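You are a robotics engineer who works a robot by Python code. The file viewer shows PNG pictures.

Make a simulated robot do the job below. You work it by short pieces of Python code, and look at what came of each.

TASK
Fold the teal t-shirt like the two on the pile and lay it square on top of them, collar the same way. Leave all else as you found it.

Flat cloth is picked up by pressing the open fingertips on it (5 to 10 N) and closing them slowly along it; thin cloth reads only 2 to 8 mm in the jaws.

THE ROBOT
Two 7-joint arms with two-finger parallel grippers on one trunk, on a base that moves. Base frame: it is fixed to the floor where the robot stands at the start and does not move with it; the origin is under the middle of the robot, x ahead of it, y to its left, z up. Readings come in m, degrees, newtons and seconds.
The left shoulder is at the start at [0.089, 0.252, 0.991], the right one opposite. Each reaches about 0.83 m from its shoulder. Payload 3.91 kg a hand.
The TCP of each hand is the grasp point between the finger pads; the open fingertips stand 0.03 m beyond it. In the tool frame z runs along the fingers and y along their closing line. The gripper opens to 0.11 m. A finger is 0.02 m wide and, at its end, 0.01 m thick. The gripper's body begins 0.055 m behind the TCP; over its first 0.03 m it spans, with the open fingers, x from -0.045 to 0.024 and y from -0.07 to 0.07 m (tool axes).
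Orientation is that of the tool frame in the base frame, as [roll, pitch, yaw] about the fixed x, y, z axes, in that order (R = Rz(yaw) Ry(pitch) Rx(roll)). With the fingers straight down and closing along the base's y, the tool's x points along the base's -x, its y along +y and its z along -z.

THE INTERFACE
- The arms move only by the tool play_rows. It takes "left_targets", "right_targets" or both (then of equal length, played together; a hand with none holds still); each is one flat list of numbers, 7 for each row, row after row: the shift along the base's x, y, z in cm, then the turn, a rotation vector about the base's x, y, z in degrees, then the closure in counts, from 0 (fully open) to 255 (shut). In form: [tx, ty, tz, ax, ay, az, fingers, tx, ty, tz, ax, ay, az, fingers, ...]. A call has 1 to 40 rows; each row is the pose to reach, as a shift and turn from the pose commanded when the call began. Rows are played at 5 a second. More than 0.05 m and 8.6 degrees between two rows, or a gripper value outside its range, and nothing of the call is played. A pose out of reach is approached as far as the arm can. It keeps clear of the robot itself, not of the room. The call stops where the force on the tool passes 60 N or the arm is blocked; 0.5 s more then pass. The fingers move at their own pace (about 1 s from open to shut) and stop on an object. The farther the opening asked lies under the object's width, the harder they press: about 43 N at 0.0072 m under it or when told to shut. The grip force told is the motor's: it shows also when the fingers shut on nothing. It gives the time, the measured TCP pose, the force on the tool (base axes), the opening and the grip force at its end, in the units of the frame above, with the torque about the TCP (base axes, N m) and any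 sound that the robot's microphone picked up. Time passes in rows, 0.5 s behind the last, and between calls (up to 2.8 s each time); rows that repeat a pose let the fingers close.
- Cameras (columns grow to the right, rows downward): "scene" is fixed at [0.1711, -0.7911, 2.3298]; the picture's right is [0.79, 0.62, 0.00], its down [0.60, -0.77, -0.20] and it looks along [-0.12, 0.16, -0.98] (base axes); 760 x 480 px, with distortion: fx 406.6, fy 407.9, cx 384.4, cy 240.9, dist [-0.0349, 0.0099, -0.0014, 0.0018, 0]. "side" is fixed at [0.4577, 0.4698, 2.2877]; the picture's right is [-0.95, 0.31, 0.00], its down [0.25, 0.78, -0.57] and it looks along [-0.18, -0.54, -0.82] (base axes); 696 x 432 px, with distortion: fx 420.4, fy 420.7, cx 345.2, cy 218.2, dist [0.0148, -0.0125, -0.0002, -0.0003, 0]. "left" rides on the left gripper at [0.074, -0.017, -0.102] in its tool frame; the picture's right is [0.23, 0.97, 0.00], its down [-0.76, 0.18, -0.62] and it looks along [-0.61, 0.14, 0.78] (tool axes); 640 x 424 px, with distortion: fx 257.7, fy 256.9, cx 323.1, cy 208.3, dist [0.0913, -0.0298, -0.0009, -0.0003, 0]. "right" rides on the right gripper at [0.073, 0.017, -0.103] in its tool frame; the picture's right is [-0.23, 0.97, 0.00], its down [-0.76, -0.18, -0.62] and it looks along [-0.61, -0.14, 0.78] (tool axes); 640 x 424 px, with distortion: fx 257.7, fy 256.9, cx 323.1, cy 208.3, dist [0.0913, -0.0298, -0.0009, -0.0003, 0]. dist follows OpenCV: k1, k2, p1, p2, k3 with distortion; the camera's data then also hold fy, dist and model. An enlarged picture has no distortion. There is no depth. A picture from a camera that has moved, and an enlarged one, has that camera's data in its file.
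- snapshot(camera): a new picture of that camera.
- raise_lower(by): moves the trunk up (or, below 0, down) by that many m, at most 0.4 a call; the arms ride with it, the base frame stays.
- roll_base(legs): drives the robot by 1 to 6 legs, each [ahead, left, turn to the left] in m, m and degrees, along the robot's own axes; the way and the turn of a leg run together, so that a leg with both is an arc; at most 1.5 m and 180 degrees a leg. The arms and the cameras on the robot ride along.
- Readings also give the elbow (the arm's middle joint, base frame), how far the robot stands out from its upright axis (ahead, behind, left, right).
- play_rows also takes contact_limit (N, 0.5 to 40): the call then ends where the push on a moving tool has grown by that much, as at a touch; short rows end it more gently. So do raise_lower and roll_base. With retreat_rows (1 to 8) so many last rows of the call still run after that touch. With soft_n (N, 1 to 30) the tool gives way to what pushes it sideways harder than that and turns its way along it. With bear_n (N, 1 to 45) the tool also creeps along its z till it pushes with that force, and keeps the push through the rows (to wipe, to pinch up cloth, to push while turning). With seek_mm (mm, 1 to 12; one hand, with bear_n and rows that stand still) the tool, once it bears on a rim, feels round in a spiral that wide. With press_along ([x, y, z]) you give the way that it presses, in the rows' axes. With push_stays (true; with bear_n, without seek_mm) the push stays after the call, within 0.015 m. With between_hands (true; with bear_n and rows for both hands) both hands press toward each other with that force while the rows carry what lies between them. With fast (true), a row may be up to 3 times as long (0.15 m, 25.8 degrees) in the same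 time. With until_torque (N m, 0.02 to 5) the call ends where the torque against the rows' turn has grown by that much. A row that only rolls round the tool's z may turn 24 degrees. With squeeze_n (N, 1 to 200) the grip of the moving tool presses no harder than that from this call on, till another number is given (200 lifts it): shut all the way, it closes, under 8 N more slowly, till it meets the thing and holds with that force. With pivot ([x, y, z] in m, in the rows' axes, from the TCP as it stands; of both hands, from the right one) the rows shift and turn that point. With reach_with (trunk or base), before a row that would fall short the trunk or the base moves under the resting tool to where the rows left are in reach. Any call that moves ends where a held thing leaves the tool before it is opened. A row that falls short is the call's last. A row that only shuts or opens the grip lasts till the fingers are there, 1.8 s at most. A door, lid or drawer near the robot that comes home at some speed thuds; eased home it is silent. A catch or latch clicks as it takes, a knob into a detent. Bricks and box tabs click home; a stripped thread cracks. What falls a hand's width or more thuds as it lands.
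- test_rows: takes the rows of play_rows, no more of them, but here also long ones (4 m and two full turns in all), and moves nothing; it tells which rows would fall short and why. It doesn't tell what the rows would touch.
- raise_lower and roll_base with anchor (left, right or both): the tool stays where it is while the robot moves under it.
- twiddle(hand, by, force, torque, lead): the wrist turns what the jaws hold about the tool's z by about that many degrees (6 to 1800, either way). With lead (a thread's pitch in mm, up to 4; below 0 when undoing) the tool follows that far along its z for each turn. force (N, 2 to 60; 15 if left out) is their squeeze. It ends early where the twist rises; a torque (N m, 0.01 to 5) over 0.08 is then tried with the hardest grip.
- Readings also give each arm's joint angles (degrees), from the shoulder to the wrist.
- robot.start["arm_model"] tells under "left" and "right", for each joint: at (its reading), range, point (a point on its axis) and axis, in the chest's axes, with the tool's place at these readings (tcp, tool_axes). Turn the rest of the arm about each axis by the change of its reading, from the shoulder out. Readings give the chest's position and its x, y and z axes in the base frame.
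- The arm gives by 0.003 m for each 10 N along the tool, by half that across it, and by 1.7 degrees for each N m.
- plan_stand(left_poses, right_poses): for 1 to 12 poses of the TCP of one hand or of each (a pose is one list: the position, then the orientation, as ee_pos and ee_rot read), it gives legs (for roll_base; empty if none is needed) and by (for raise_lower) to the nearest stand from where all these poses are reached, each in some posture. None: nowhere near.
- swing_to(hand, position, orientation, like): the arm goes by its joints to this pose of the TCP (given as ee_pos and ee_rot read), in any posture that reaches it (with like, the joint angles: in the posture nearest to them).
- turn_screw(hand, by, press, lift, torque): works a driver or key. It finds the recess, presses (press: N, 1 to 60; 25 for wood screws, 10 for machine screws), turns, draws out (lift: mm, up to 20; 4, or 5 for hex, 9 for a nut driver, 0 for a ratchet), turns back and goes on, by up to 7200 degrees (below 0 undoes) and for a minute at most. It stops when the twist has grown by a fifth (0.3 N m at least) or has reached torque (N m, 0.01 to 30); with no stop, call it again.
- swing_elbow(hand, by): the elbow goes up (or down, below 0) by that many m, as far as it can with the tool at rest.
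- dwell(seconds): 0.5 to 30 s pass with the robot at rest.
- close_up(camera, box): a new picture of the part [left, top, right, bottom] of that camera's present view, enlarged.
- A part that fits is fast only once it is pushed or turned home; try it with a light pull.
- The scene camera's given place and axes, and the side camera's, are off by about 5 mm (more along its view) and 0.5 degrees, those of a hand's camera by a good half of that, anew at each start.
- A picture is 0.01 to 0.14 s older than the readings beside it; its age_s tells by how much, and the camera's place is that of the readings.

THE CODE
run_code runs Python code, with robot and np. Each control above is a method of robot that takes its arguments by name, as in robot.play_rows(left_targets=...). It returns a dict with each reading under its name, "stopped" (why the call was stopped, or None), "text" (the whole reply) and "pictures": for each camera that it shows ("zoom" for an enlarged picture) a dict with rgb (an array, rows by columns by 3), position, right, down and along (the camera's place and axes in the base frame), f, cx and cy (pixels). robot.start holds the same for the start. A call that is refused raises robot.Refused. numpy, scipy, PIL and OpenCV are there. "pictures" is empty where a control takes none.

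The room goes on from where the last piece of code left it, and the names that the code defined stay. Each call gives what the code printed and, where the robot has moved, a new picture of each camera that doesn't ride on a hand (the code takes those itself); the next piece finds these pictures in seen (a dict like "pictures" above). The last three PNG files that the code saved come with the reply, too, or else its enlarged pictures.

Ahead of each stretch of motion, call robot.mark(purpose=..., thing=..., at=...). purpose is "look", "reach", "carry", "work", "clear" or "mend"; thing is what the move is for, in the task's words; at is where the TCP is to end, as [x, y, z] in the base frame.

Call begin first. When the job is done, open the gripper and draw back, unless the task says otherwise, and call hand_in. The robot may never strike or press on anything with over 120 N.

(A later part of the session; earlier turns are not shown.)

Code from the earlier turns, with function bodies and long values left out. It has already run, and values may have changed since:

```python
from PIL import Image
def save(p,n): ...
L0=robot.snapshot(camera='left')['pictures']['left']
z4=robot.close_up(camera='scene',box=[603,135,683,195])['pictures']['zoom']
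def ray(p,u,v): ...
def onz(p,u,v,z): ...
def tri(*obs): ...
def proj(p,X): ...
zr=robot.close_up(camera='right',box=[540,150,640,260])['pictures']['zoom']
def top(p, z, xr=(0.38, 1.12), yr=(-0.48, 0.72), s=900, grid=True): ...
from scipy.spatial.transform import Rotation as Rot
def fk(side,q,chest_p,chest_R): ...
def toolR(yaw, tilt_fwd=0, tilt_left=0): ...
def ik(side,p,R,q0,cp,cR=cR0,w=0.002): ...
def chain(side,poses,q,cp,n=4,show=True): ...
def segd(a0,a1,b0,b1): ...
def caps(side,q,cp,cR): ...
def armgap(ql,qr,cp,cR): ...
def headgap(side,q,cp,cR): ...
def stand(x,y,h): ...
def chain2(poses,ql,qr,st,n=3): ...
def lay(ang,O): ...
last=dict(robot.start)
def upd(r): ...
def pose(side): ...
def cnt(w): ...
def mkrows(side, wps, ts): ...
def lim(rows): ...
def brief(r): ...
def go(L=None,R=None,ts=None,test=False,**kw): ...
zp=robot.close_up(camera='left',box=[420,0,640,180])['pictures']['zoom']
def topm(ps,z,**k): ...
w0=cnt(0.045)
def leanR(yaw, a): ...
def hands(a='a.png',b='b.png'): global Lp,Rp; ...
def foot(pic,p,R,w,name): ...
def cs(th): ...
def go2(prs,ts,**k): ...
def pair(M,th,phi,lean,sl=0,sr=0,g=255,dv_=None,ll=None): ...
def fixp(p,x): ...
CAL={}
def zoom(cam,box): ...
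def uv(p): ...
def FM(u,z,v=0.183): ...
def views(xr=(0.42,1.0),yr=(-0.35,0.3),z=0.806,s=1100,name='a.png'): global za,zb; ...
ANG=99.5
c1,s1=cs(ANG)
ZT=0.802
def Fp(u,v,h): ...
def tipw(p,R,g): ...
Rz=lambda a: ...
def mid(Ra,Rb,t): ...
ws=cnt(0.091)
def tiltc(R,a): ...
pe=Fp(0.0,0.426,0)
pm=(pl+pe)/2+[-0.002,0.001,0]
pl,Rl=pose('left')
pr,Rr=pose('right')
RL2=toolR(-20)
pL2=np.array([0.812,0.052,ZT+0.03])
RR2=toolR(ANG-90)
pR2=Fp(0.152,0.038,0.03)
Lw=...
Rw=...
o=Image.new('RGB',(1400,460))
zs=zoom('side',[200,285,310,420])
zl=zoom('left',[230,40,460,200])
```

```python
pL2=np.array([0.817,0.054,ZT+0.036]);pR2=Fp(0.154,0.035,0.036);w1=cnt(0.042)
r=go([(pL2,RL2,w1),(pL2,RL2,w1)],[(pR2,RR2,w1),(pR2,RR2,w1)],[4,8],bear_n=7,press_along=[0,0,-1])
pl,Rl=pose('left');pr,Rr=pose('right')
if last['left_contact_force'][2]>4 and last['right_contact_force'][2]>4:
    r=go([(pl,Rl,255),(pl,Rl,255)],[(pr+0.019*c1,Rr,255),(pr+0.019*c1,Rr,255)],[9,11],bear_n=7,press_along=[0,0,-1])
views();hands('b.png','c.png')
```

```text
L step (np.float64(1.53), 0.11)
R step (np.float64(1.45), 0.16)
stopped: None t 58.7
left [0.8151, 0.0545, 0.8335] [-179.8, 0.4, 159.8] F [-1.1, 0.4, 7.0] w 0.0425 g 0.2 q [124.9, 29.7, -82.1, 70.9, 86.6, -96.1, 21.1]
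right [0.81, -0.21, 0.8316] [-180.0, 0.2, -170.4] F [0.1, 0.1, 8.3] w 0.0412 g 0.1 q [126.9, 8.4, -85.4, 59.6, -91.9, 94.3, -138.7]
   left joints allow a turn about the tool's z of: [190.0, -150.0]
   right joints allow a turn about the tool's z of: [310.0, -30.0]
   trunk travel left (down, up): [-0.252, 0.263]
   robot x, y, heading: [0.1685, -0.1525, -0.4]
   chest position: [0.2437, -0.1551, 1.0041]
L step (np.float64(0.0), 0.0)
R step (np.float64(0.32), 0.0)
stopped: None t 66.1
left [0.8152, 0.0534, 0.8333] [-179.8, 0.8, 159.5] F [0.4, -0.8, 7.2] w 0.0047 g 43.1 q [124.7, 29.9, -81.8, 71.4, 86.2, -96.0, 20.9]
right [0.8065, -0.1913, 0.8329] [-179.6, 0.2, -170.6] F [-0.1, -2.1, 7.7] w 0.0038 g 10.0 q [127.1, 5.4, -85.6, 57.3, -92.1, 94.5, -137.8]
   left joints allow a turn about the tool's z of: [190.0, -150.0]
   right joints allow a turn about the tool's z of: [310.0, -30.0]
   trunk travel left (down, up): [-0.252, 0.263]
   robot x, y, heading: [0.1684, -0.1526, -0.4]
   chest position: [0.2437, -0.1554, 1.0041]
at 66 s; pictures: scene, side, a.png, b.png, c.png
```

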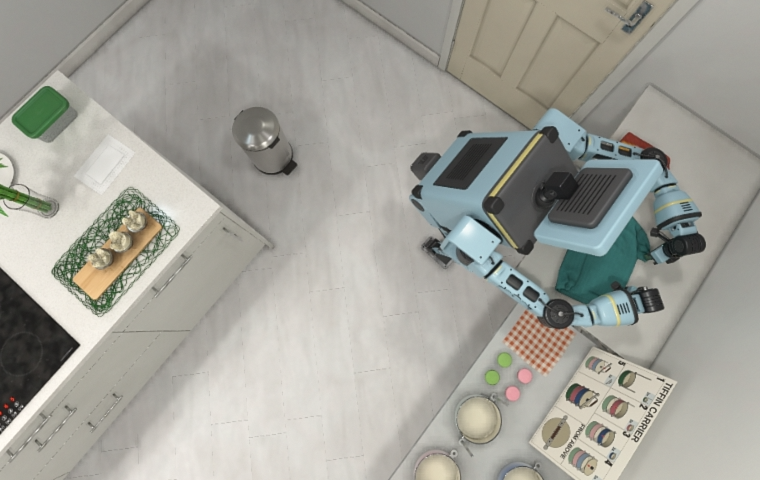

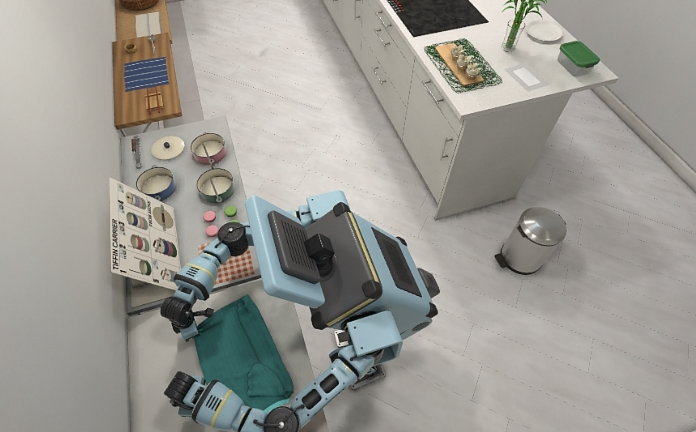

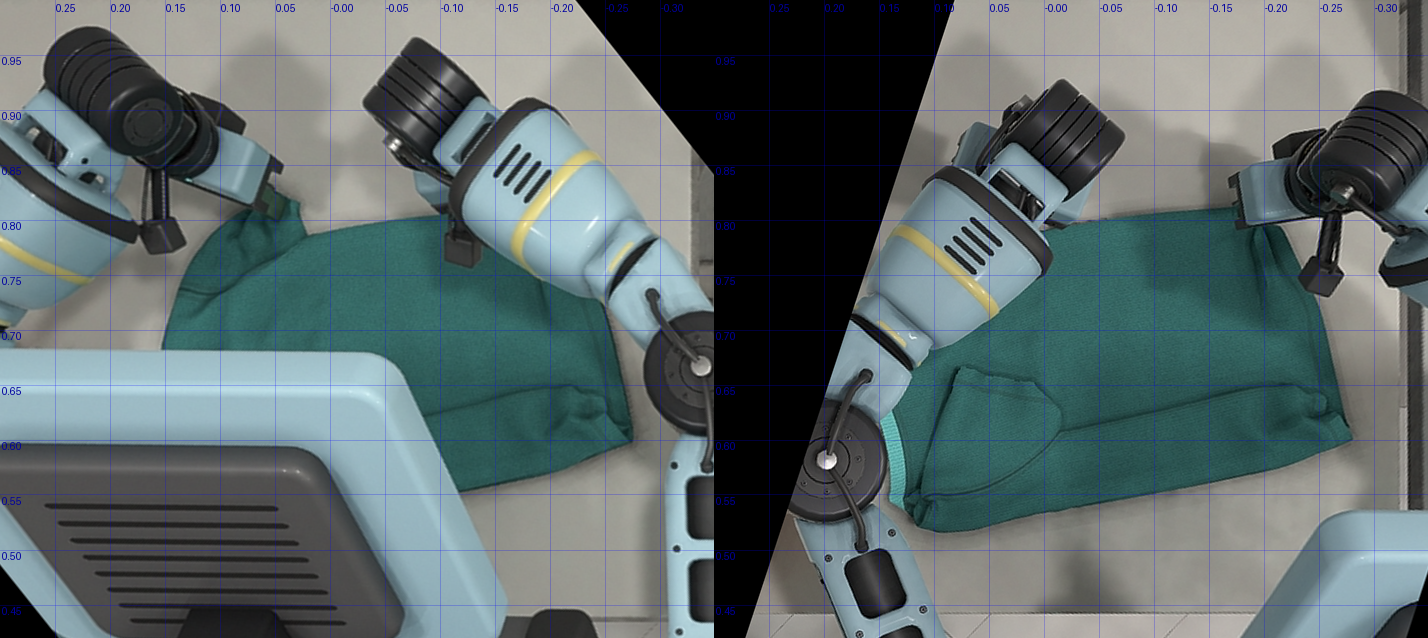

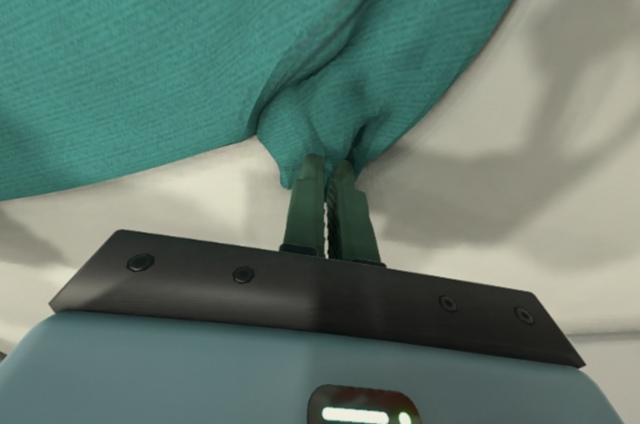

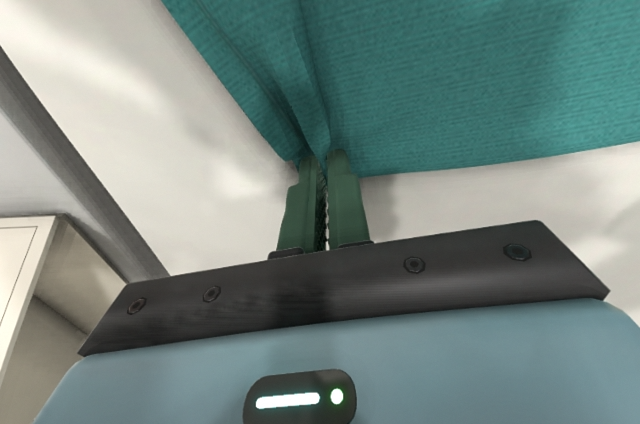

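```python
ANG=100.3;O=np.array([0.637,-0.051,0]);c1,s1=cs(ANG)
pl,Rl=pose('left');pr,Rr=pose('right');print(uv(pl),uv(pr))
def roll(R,a,ax=None): return Rot.from_rotvec(-(c1 if ax is None else ax)*np.radians(a)).as_matrix()@R
def lowest(w):
    p,R,_=w;Q=[(x,y,z) for x in(-.045,.024) for y in(-.07,.07) for z in(-.055,-.085)]+[(0.095,y,z) for y in(-.04,.04) for z in(-.09,-.12)]
    return round(float((np.array(Q)@R.T+p)[:,2].min()-ZT),3)
Lw=[tipw(Fp(u,v,h),roll(Rl,a),255) for u,v,h,a in((0.172,0.293,0.055,12),(0.10,0.298,0.112,35),(0.035,0.302,0.085,45),(0.0,0.305,0.045,45))]
Rw=[tipw(Fp(u,v,h),roll(Rr,a),255) for u,v,h,a in((0.132,0.052,0.03,12),(0.09,0.052,0.062,35),(0.055,0.052,0.053,47),(0.035,0.052,0.035,48))]
print([lowest(w) for w in Lw],[lowest(w) for w in Rw])
go(Lw,Rw,[4,10,15,19],test=True)
```

```text
[0.194  0.2909] [0.1417 0.0517]
[0.126, 0.149, 0.096, 0.056] [0.108, 0.105, 0.065, 0.044]
L step (np.float64(1.98), 4.28)
R step (np.float64(1.11), 4.18)
left hand would fall short: row 16, 17, 18, 19 (row 16: joint 4 at its end (1 is at the shoulder); short by 0.009 m and 0.0 degrees; the last pose is in reach with the trunk moved by 0.1 m; with reach_with the robot looks for a place from which the rows are in reach)
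at 66 s; pictures: scene, side
```

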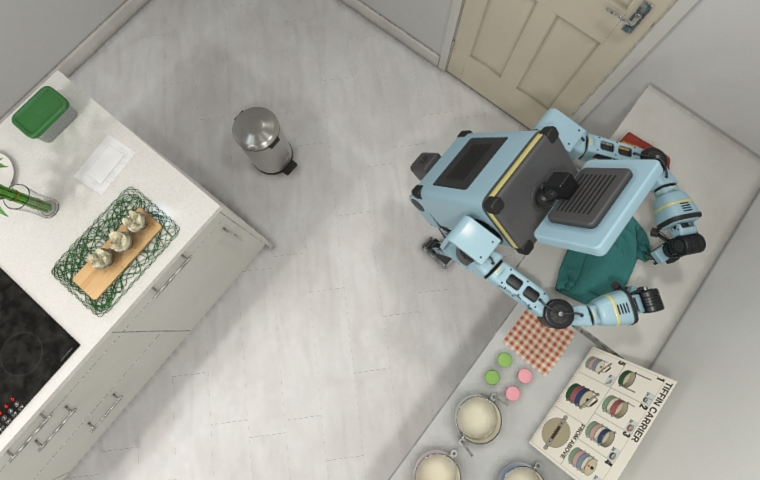

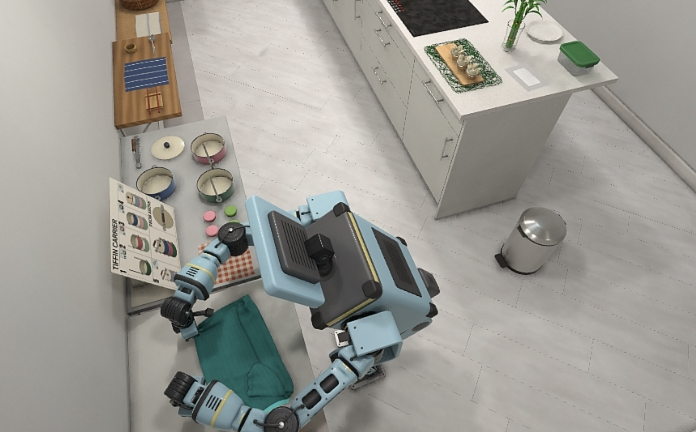

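```python
def side(R,a): return Rot.from_rotvec(s1*np.radians(a)).as_matrix()@R
for am,sd_ in((35,0),(30,0),(38,12)):
    Lw=[tipw(Fp(u,v,h),side(roll(Rl,a),sd_*k),255) for u,v,h,a,k in((0.172,0.293,0.055,12,0),(0.10,0.298,0.112,30,.3),(0.035,0.302,0.085,am,.8),(0.0,0.305,0.045,am,1))]
    print(am,sd_,Lw[-1][1][:,2],lowest(Lw[-1]))
    go(Lw,Rw,[4,10,15,19],test=True)
```

```text
35 0 [ 0.5743  0.0941 -0.8132] 0.082
L step (np.float64(1.98), 3.94)
R step (np.float64(1.11), 4.18)
left hand would fall short: row 19 (row 19: joint 4 at its end (1 is at the shoulder); short by 0.007 m and 0.0 degrees; the last pose is in reach with the trunk moved by 0.05 m; with reach_with the robot looks for a place from which the rows are in reach)
30 0 [ 0.5024  0.081  -0.8608] 0.09
L step (np.float64(1.98), 3.94)
R step (np.float64(1.11), 4.18)
every row is in reach
38 12 [ 0.5863  0.2616 -0.7667] 0.066
L step (np.float64(1.98), 3.94)
R step (np.float64(1.11), 4.18)
every row is in reach
at 66 s; pictures: scene, side
```

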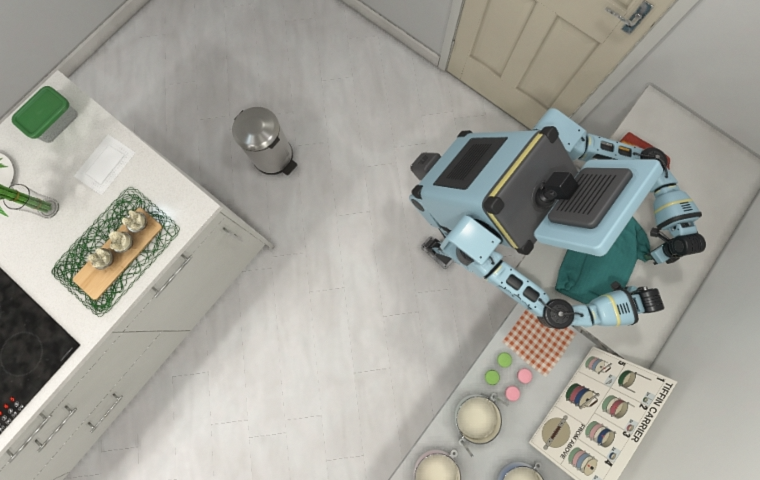

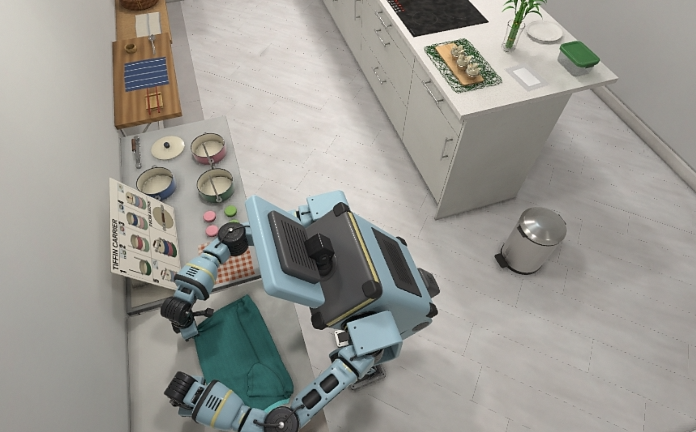

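```python
robot.mark(purpose='work',thing='teal t-shirt',at=Lw[-1][0].tolist())
r=go(Lw,Rw,[4,10,15,19])
views();hands('b.png','c.png')
```

```text
L step (np.float64(1.98), 3.94)
R step (np.float64(1.11), 4.18)
stopped: None t 70.7
left [0.6064, 0.0262, 0.8669] [148.3, 24.5, 148.5] F [0.5, -1.4, -0.3] w 0.0047 g 42.7 q [144.3, 37.8, -103.0, 142.3, 66.4, -102.1, 78.0]
right [0.6794, -0.2141, 0.8537] [179.4, 48.0, -170.6] F [0.0, 1.0, 0.4] w 0.0038 g 10.0 q [126.9, 29.3, -93.3, 129.5, -139.4, 88.0, -87.6]
   left joints allow a turn about the tool's z of: [260.0, -100.0]
   right joints allow a turn about the tool's z of: [300.0, -120.0]
   trunk travel left (down, up): [-0.252, 0.263]
   robot x, y, heading: [0.1684, -0.1525, -0.4]
   chest position: [0.2453, -0.1564, 1.0048]
at 71 s; pictures: scene, side, a.png, b.png, c.png
```

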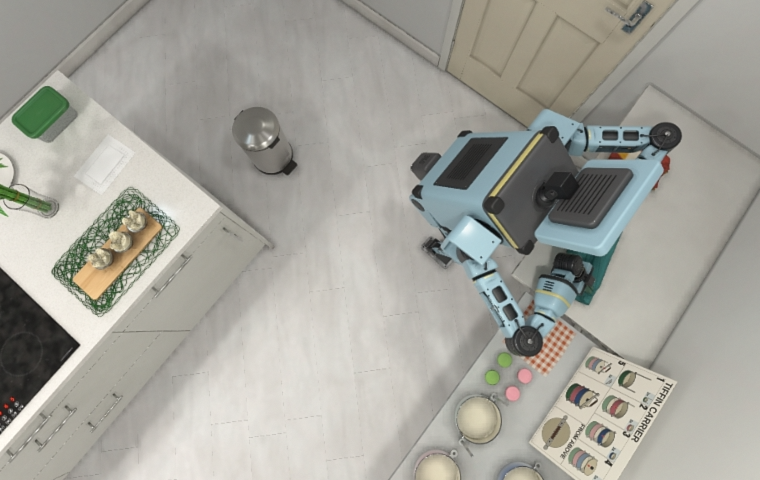

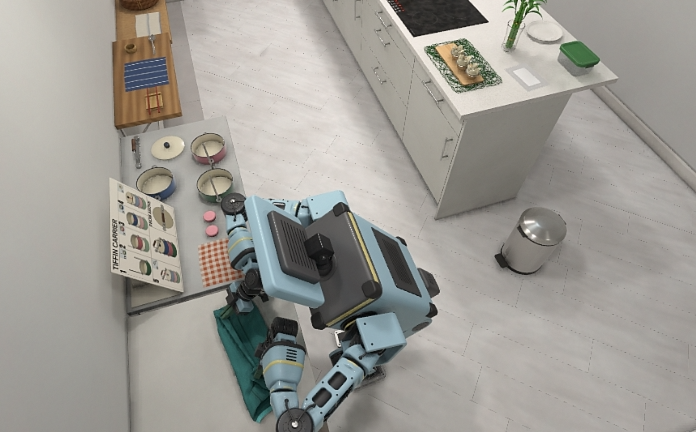

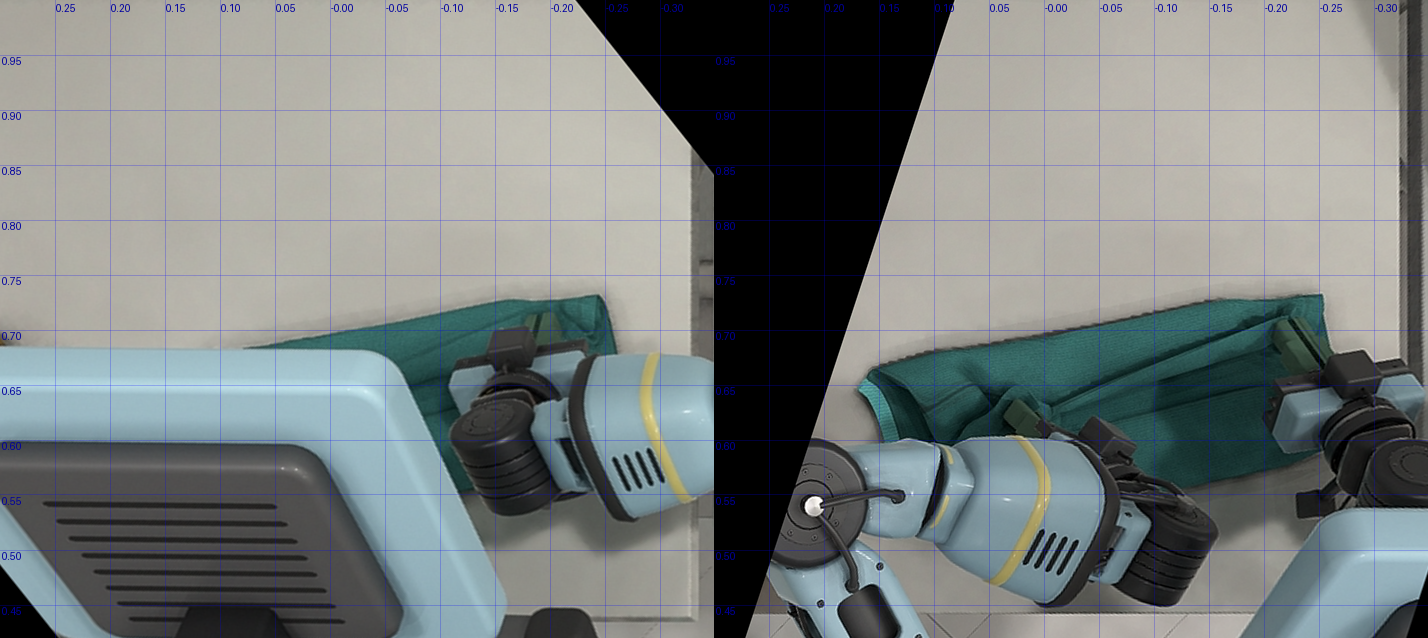

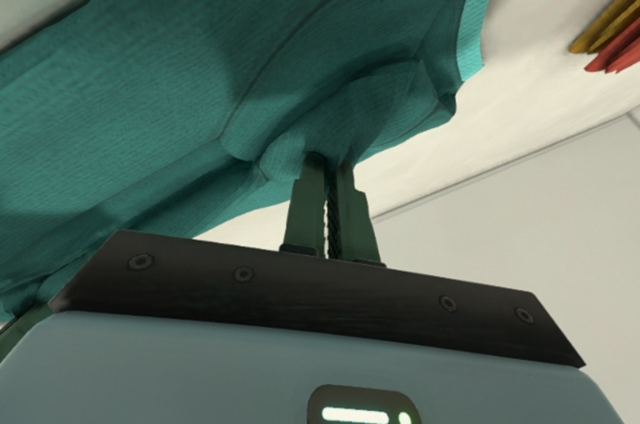

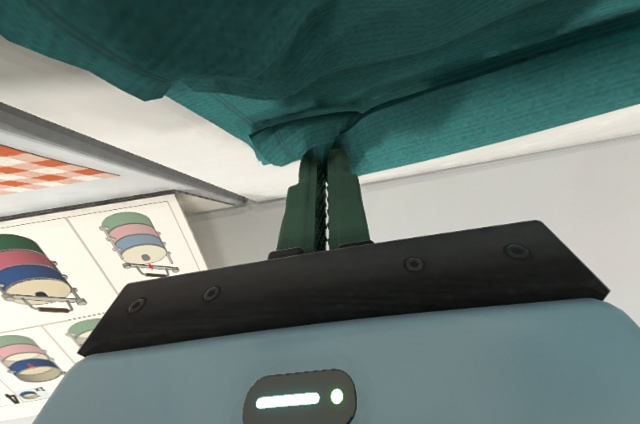

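```python
Z4=fixp(z4,CAL['scene'])
print('farR',tri((Z4,412,447),(zp,157,292),(zr,455,354)))
print('neckR',tri((Z4,494,422),(zp,194,353),(zr,526,372)))
print('neckL',tri((Z4,594,272),(zp,356,389)))
print('farL',tri((Z4,600,190),(zp,457,370)))
print('yellow farR',tri((Z4,387,478),(zp,125,286),(zr,385,314)))
print('nearR',tri((Z4,91,228),(L0,346,158)))
topm([Z4,L0,zp],0.835,xr=(0.44,0.74),yr=(0.22,0.5),s=1700).save('a.png')
for q in((0.728,-0.16),(0.68,0.10),(0.55,-0.11)): print(uv(np.r_[q,0]))
zs=zoom('side',[195,295,315,425]);save(zs,'b.png')
```

```text
farR (array([0.6666, 0.2604, 0.836 ]), [0.0003, 0.0002, 0.0004])
neckR (array([0.6938, 0.3009, 0.8298]), [0.0, 0.0006, 0.0006])
neckL (array([0.6934, 0.4025, 0.8272]), [0.0002, 0.0002])
farL (array([0.6657, 0.4252, 0.8477]), [0.0012, 0.0012])
yellow farR (array([0.6761, 0.2607, 0.8034]), [0.0002, 0.0008, 0.0006])
nearR (array([0.4826, 0.2603, 0.8339]), [0.0001, 0.0001])
[0.07   0.0965]
[0.0693 0.3609]
[-0.0961  0.1775]
at 71 s; pictures: a.png, b.png
```

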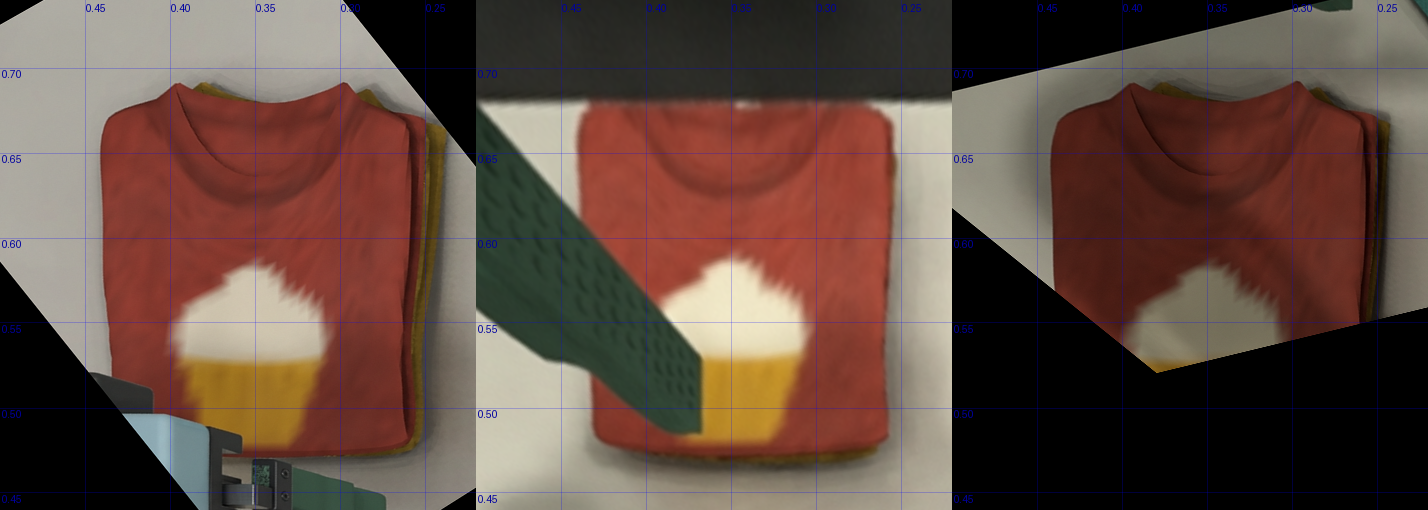

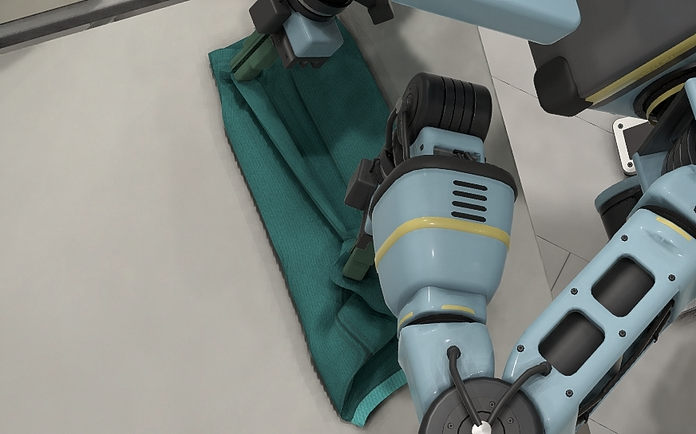

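```python
pl,Rl=pose('left');pr,Rr=pose('right')
r=go([(pl+0.026*s1+[0,0,0.002],Rl,255)],[(pr+0.014*s1,Rr,255)],[5])
views()
zs=zoom('side',[195,295,315,425]);save(zs,'b.png')
```

```text
L step (np.float64(0.77), 0.0)
R step (np.float64(0.41), 0.0)
stopped: None t 72.2
left [0.6319, 0.0307, 0.8669] [148.2, 24.4, 148.4] F [1.1, -1.9, 0.2] w 0.0047 g 43.0 q [143.9, 39.7, -103.4, 138.2, 64.4, -99.8, 72.4]
right [0.6937, -0.2112, 0.8545] [179.3, 48.0, -170.6] F [-1.2, 2.0, 0.4] w 0.0038 g 10.2 q [126.9, 29.0, -93.2, 126.7, -139.2, 86.1, -89.3]
   left joints allow a turn about the tool's z of: [250.0, -100.0]
   right joints allow a turn about the tool's z of: [300.0, -120.0]
   trunk travel left (down, up): [-0.252, 0.263]
   robot x, y, heading: [0.1684, -0.1525, -0.4]
   chest position: [0.2453, -0.1564, 1.0048]
at 72 s; pictures: scene, side, a.png, b.png
```

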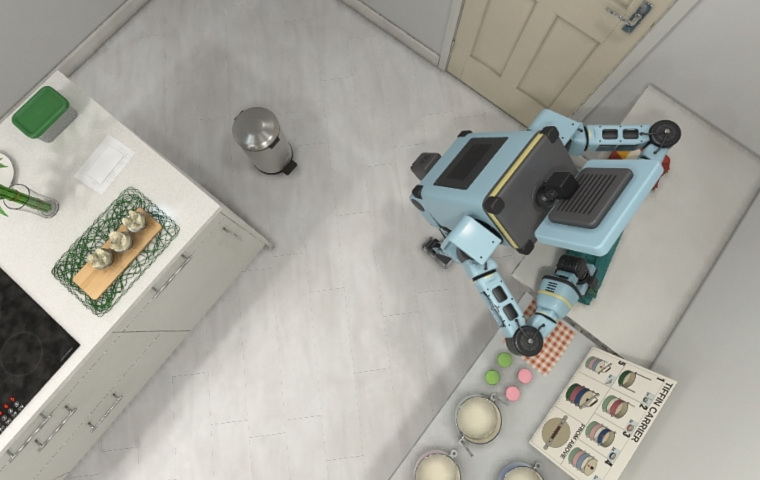

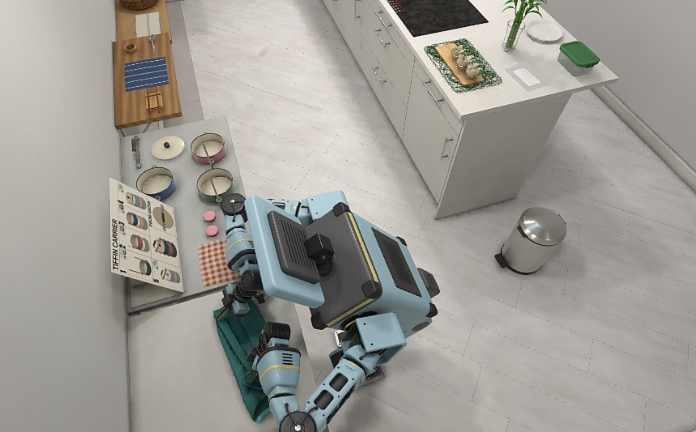

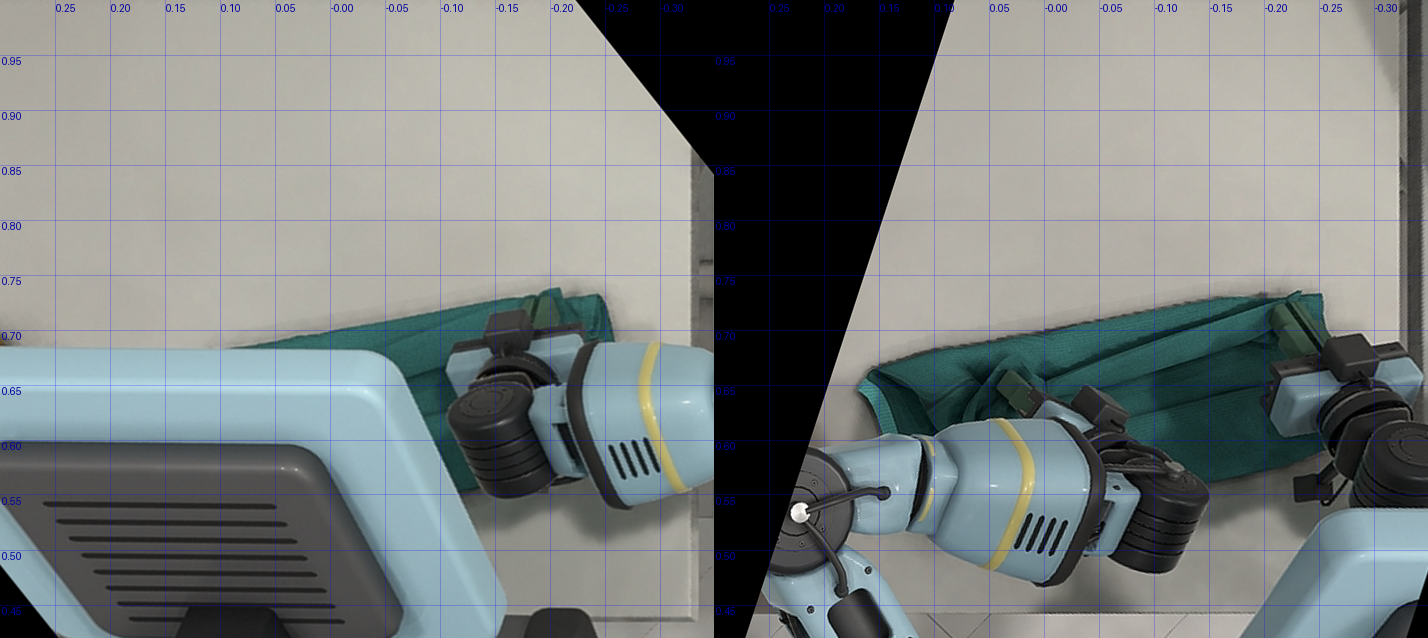

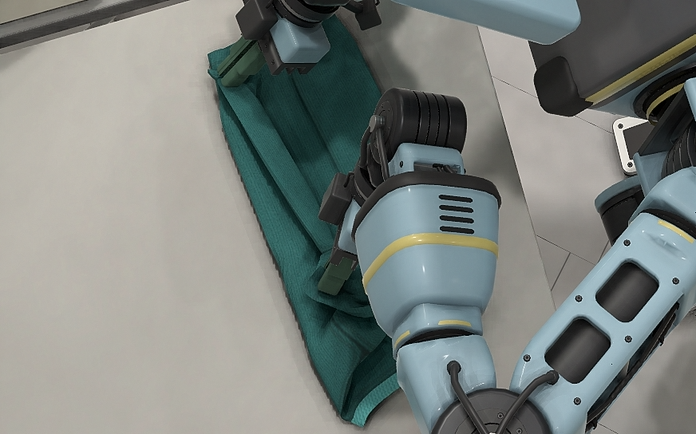

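```python
pl,Rl=pose('left');pr,Rr=pose('right')
Lw=[tipw(Fp(u,v,h),Rl,255) for u,v,h in((0.06,0.303,0.09),(0.118,0.30,0.088),(0.075,0.302,0.10),(0.022,0.305,0.08))]
Rw=[tipw(Fp(u,v,h),Rr,255) for u,v,h in((0.07,0.052,0.047),(0.108,0.052,0.04),(0.08,0.052,0.047),(0.052,0.052,0.04))]
robot.mark(purpose='mend',thing='teal t-shirt',at=Lw[-1][0].tolist())
r=go(Lw,Rw,[4,9,13,18])
views()
zs=zoom('side',[195,295,315,425]);save(zs,'b.png')
Lp=robot.snapshot(camera='left')['pictures']['left'];save(Lp,'c.png')
```

```text
L step (np.float64(1.96), 0.0)
R step (np.float64(1.01), 0.0)
stopped: None t 76.2
left [0.625, 0.0286, 0.9054] [147.9, 24.6, 148.3] F [0.4, -1.5, -0.6] w 0.0047 g 42.9 q [148.5, 39.4, -99.4, 138.1, 71.5, -101.6, 71.1]
right [0.6964, -0.2107, 0.8603] [179.4, 48.0, -170.6] F [-0.4, 1.7, -0.3] w 0.0038 g 9.6 q [128.3, 28.9, -93.0, 126.1, -137.7, 85.8, -89.6]
   left joints allow a turn about the tool's z of: [240.0, -100.0]
   right joints allow a turn about the tool's z of: [300.0, -110.0]
   trunk travel left (down, up): [-0.252, 0.263]
   robot x, y, heading: [0.1684, -0.1525, -0.4]
   chest position: [0.2448, -0.1562, 1.0048]
at 76 s; pictures: scene, side, a.png, b.png, c.png
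```

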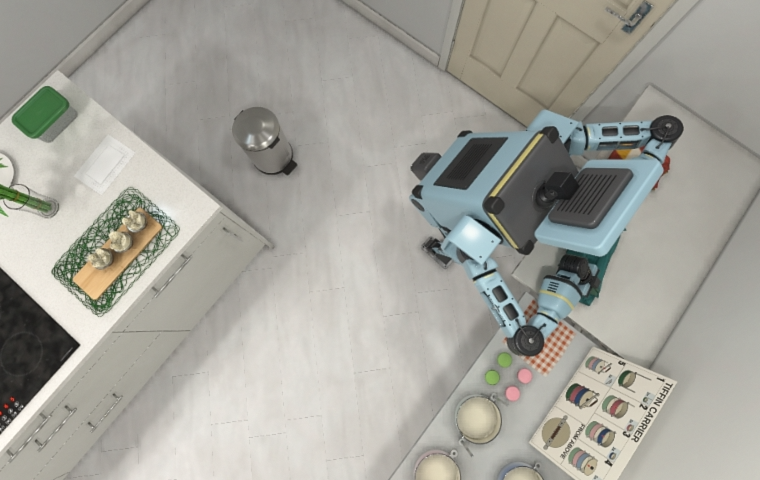

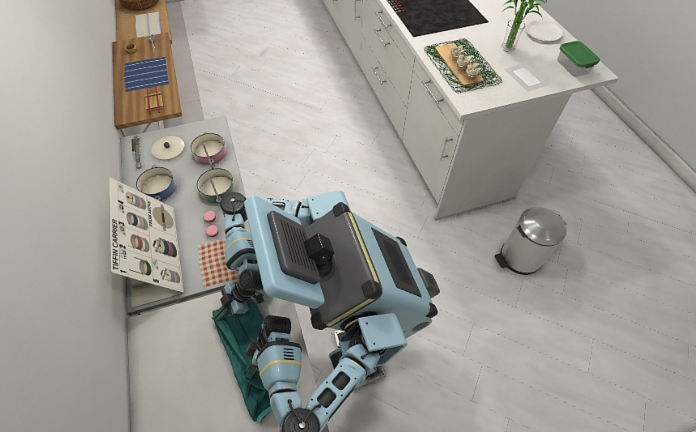

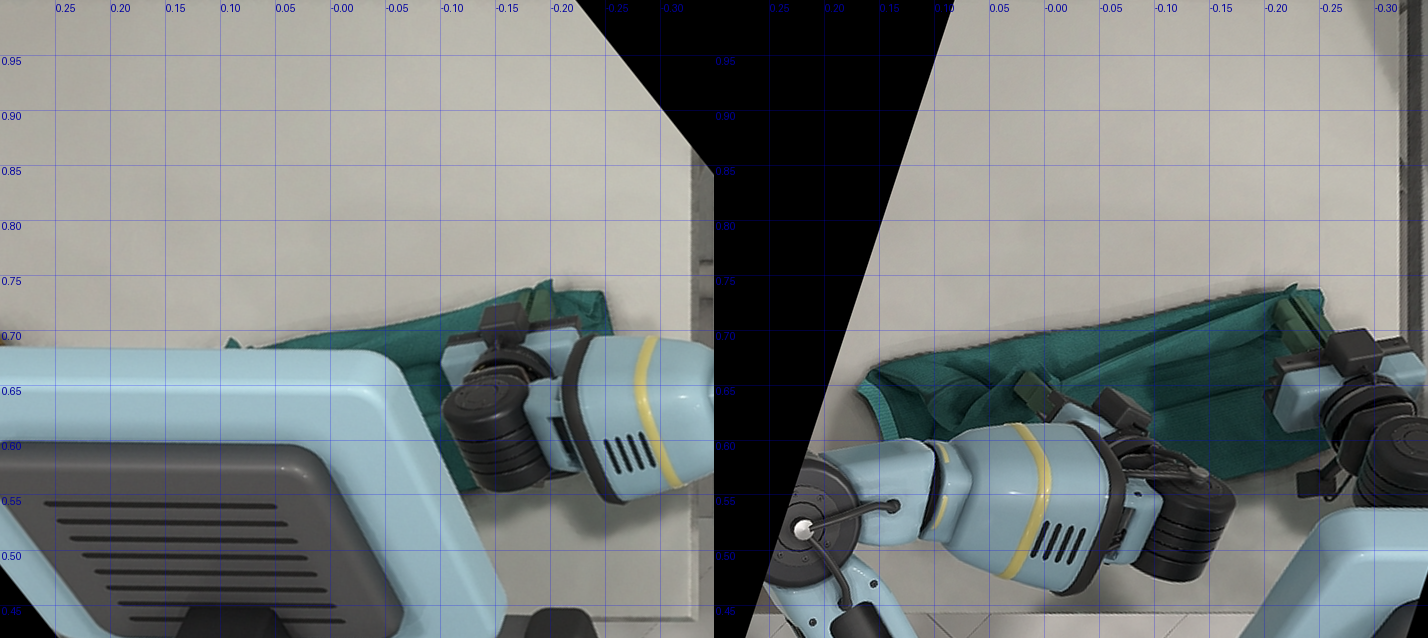

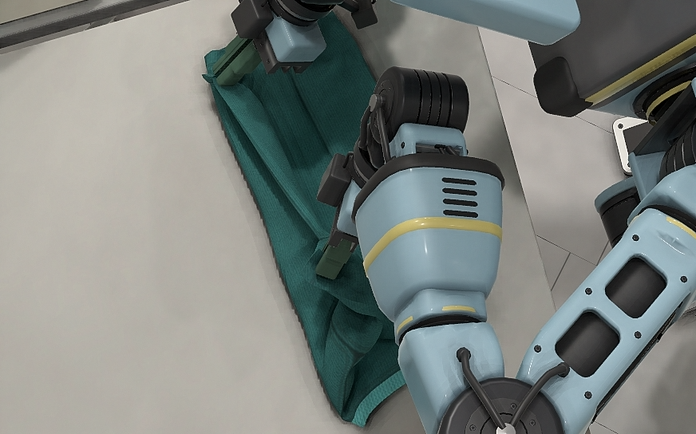

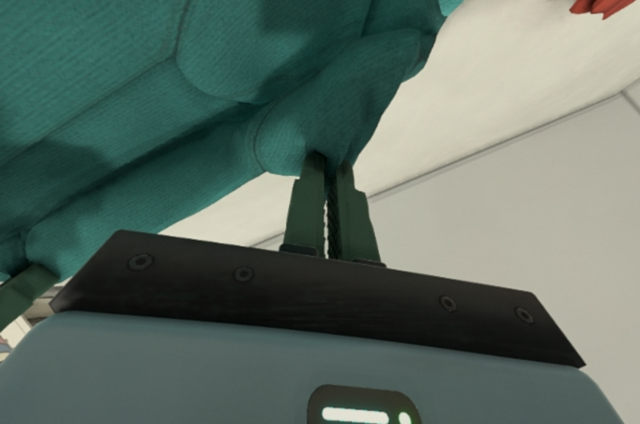

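```python
zs=zoom('side',[215,345,295,425]);save(zs,'a.png')
zs2=zoom('side',[200,290,280,370]);save(zs2,'b.png')
Rp=robot.snapshot(camera='right')['pictures']['right'];save(Rp,'c.png')
```

```text
at 76 s; pictures: a.png, b.png, c.png
```

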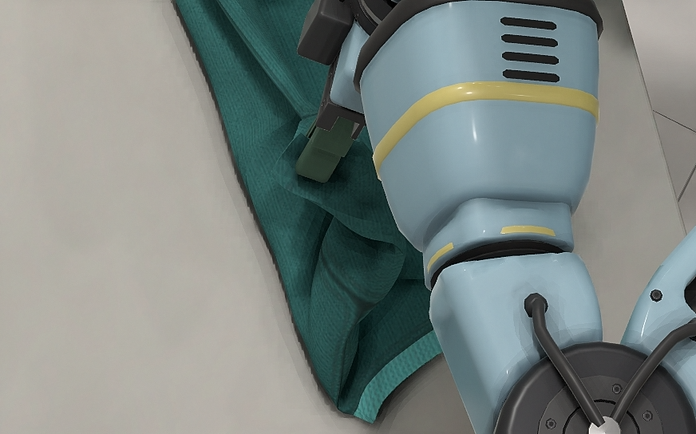

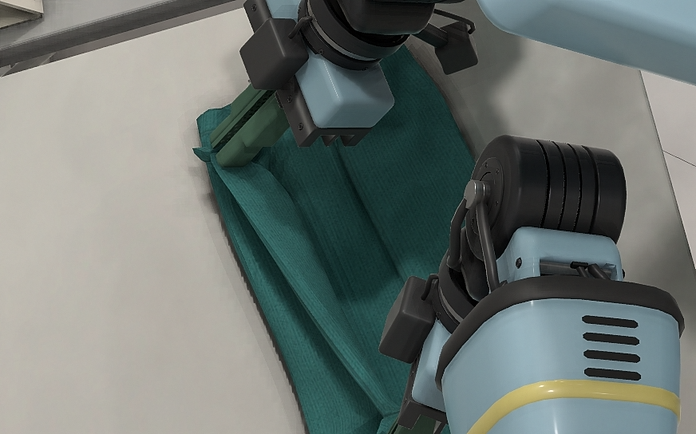

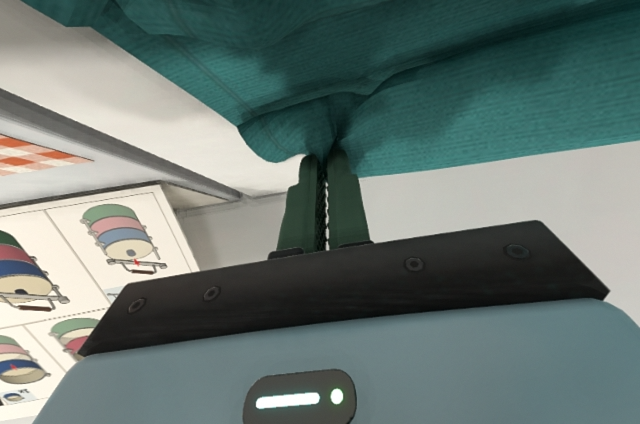

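```python
pl,Rl=pose('left');pr,Rr=pose('right')
Rr2=roll(Rr,12);RlU=toolR(-35);RrU=toolR(ANG-90)
Lw=[tipw(Fp(-0.008,0.308,0.066),Rl,255),tipw(Fp(-0.018,0.309,0.062),mid(Rl,RlU,0.1),cnt(0.04)),tipw(Fp(-0.05,0.31,0.085),mid(Rl,RlU,0.45),cnt(0.045)),tipw(Fp(-0.03,0.32,0.15),RlU,cnt(0.045))]
Rw=[tipw(Fp(0.032,0.052,0.04),Rr2,255),tipw(Fp(0.022,0.048,0.04),Rr2,cnt(0.04)),tipw(Fp(-0.02,0.042,0.06),roll(Rr,-5),cnt(0.045)),tipw(Fp(-0.04,0.035,0.11),RrU,cnt(0.045))]
print([lowest(w) for w in Lw],[lowest(w) for w in Rw])
ts=[3,7,12,20]
go(Lw,Rw,ts,test=True)
```

```text
[0.088, 0.091, 0.138, 0.235] [0.017, 0.017, 0.083, 0.195]
L step (np.float64(1.48), 3.74)
R step (np.float64(1.19), 7.19)
every row is in reach
at 76 s; pictures: scene, side
```

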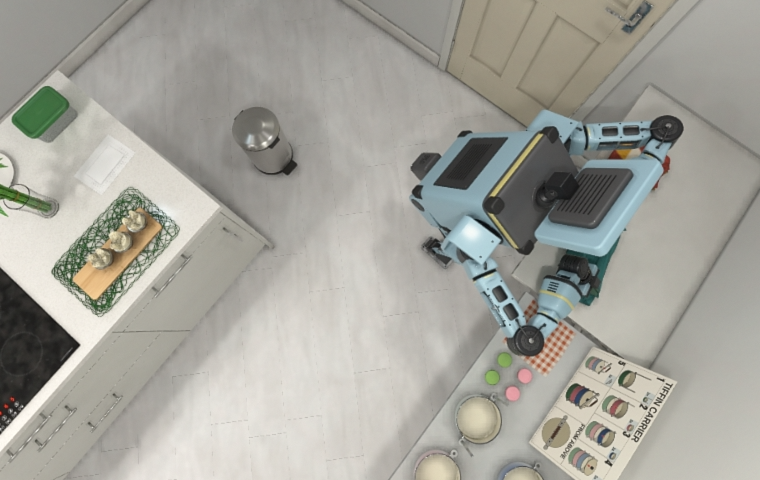

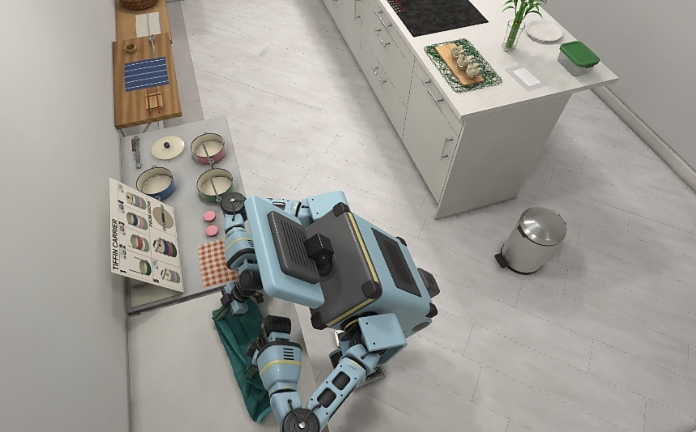

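```python
Rr2=roll(Rr,9)
Rw[0]=tipw(Fp(0.032,0.052,0.04),Rr2,255);Rw[1]=tipw(Fp(0.022,0.048,0.04),Rr2,cnt(0.04))
robot.mark(purpose='clear',thing='teal t-shirt',at=Lw[-1][0].tolist())
r=go(Lw,Rw,ts)
views();hands('b.png','c.png')
```

```text
L step (np.float64(1.48), 3.74)
R step (np.float64(1.19), 7.28)
stopped: None t 80.8
left [0.59, 0.0411, 0.9823] [179.7, -0.1, 145.3] F [0.4, -0.2, 0.1] w 0.0451 g 0.1 q [150.5, 47.7, -84.6, 118.7, 115.9, -102.2, 40.0]
right [0.6321, -0.2416, 0.9422] [180.0, 0.2, -169.5] F [0.3, -0.4, 0.4] w 0.0449 g 0.0 q [138.1, 26.8, -79.7, 106.6, -75.1, 101.7, -108.4]
   left joints allow a turn about the tool's z of: [210.0, -140.0]
   right joints allow a turn about the tool's z of: [290.0, -60.0]
   trunk travel left (down, up): [-0.252, 0.263]
   robot x, y, heading: [0.1684, -0.1525, -0.4]
   chest position: [0.2448, -0.1562, 1.005]
at 81 s; pictures: scene, side, a.png, b.png, c.png
```

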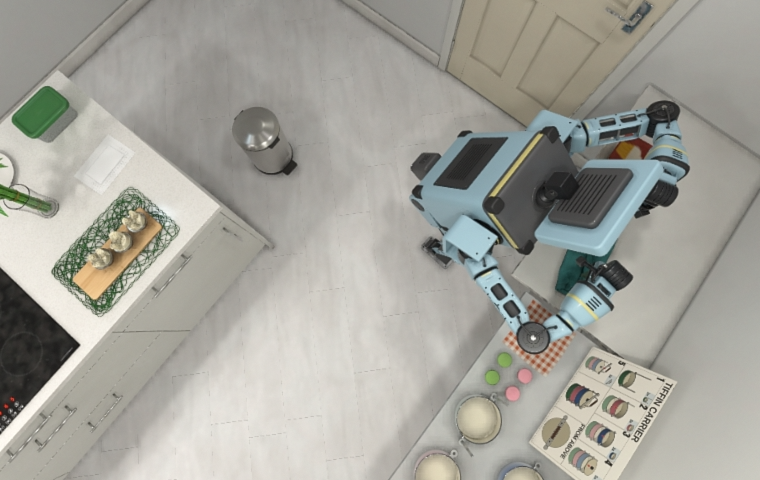

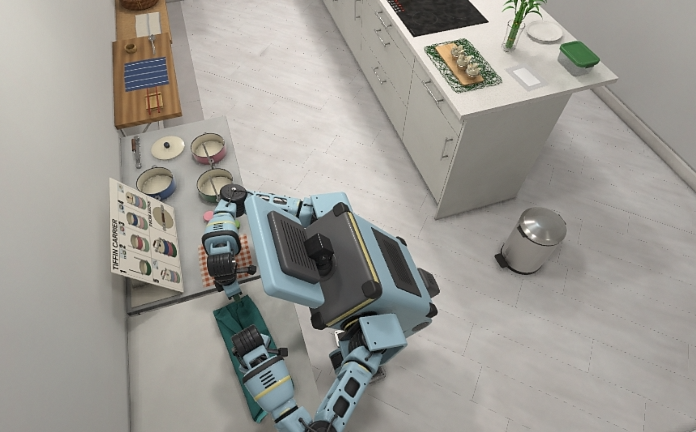

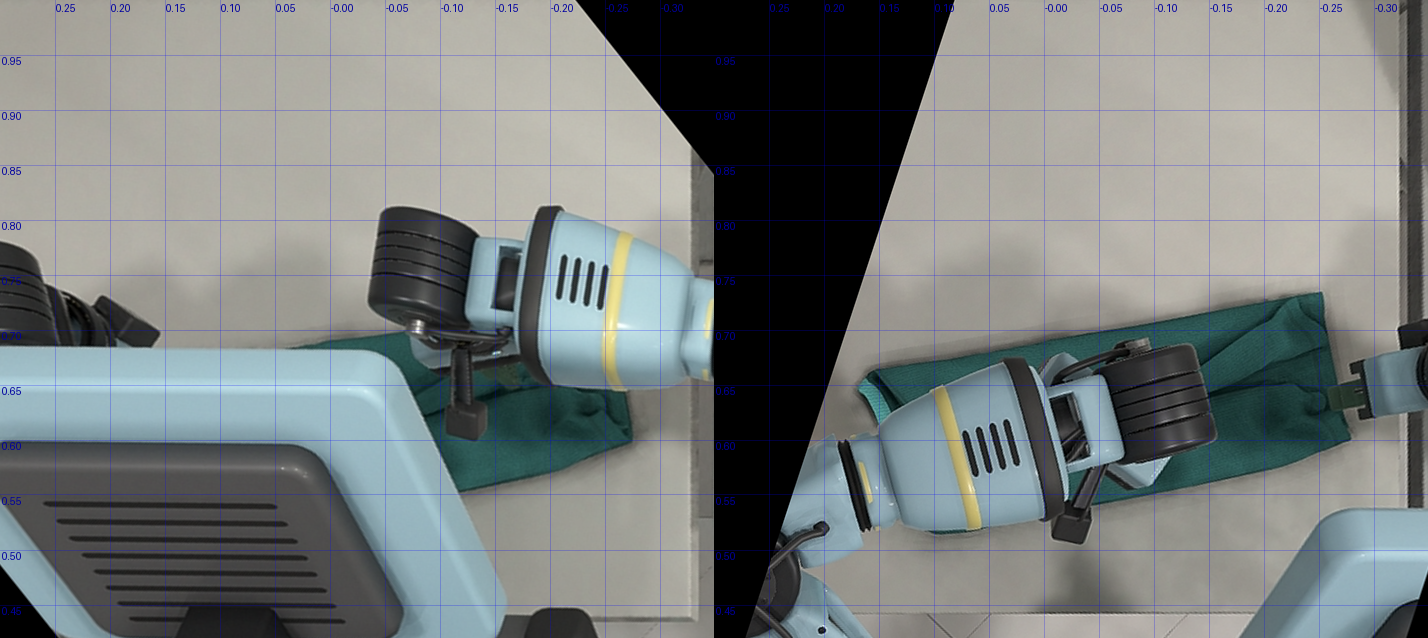

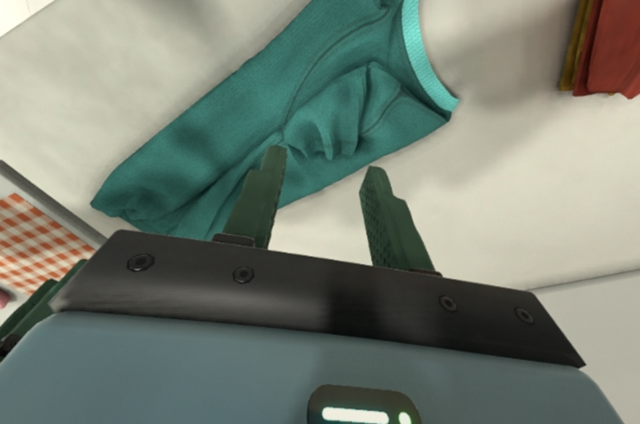

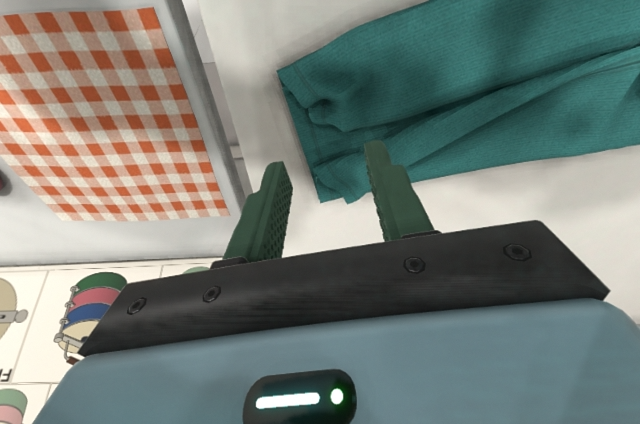

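```python
zl=zoom('left',[230,0,480,210]);save(zl,'a.png')
zr_=zoom('right',[260,0,640,230]);save(zr_,'b.png')
topm([Lp,Rp],0.812,xr=(0.48,0.78),yr=(-0.3,0.2),s=1500).save('c.png')
```

```text
at 81 s; pictures: a.png, b.png, c.png
```

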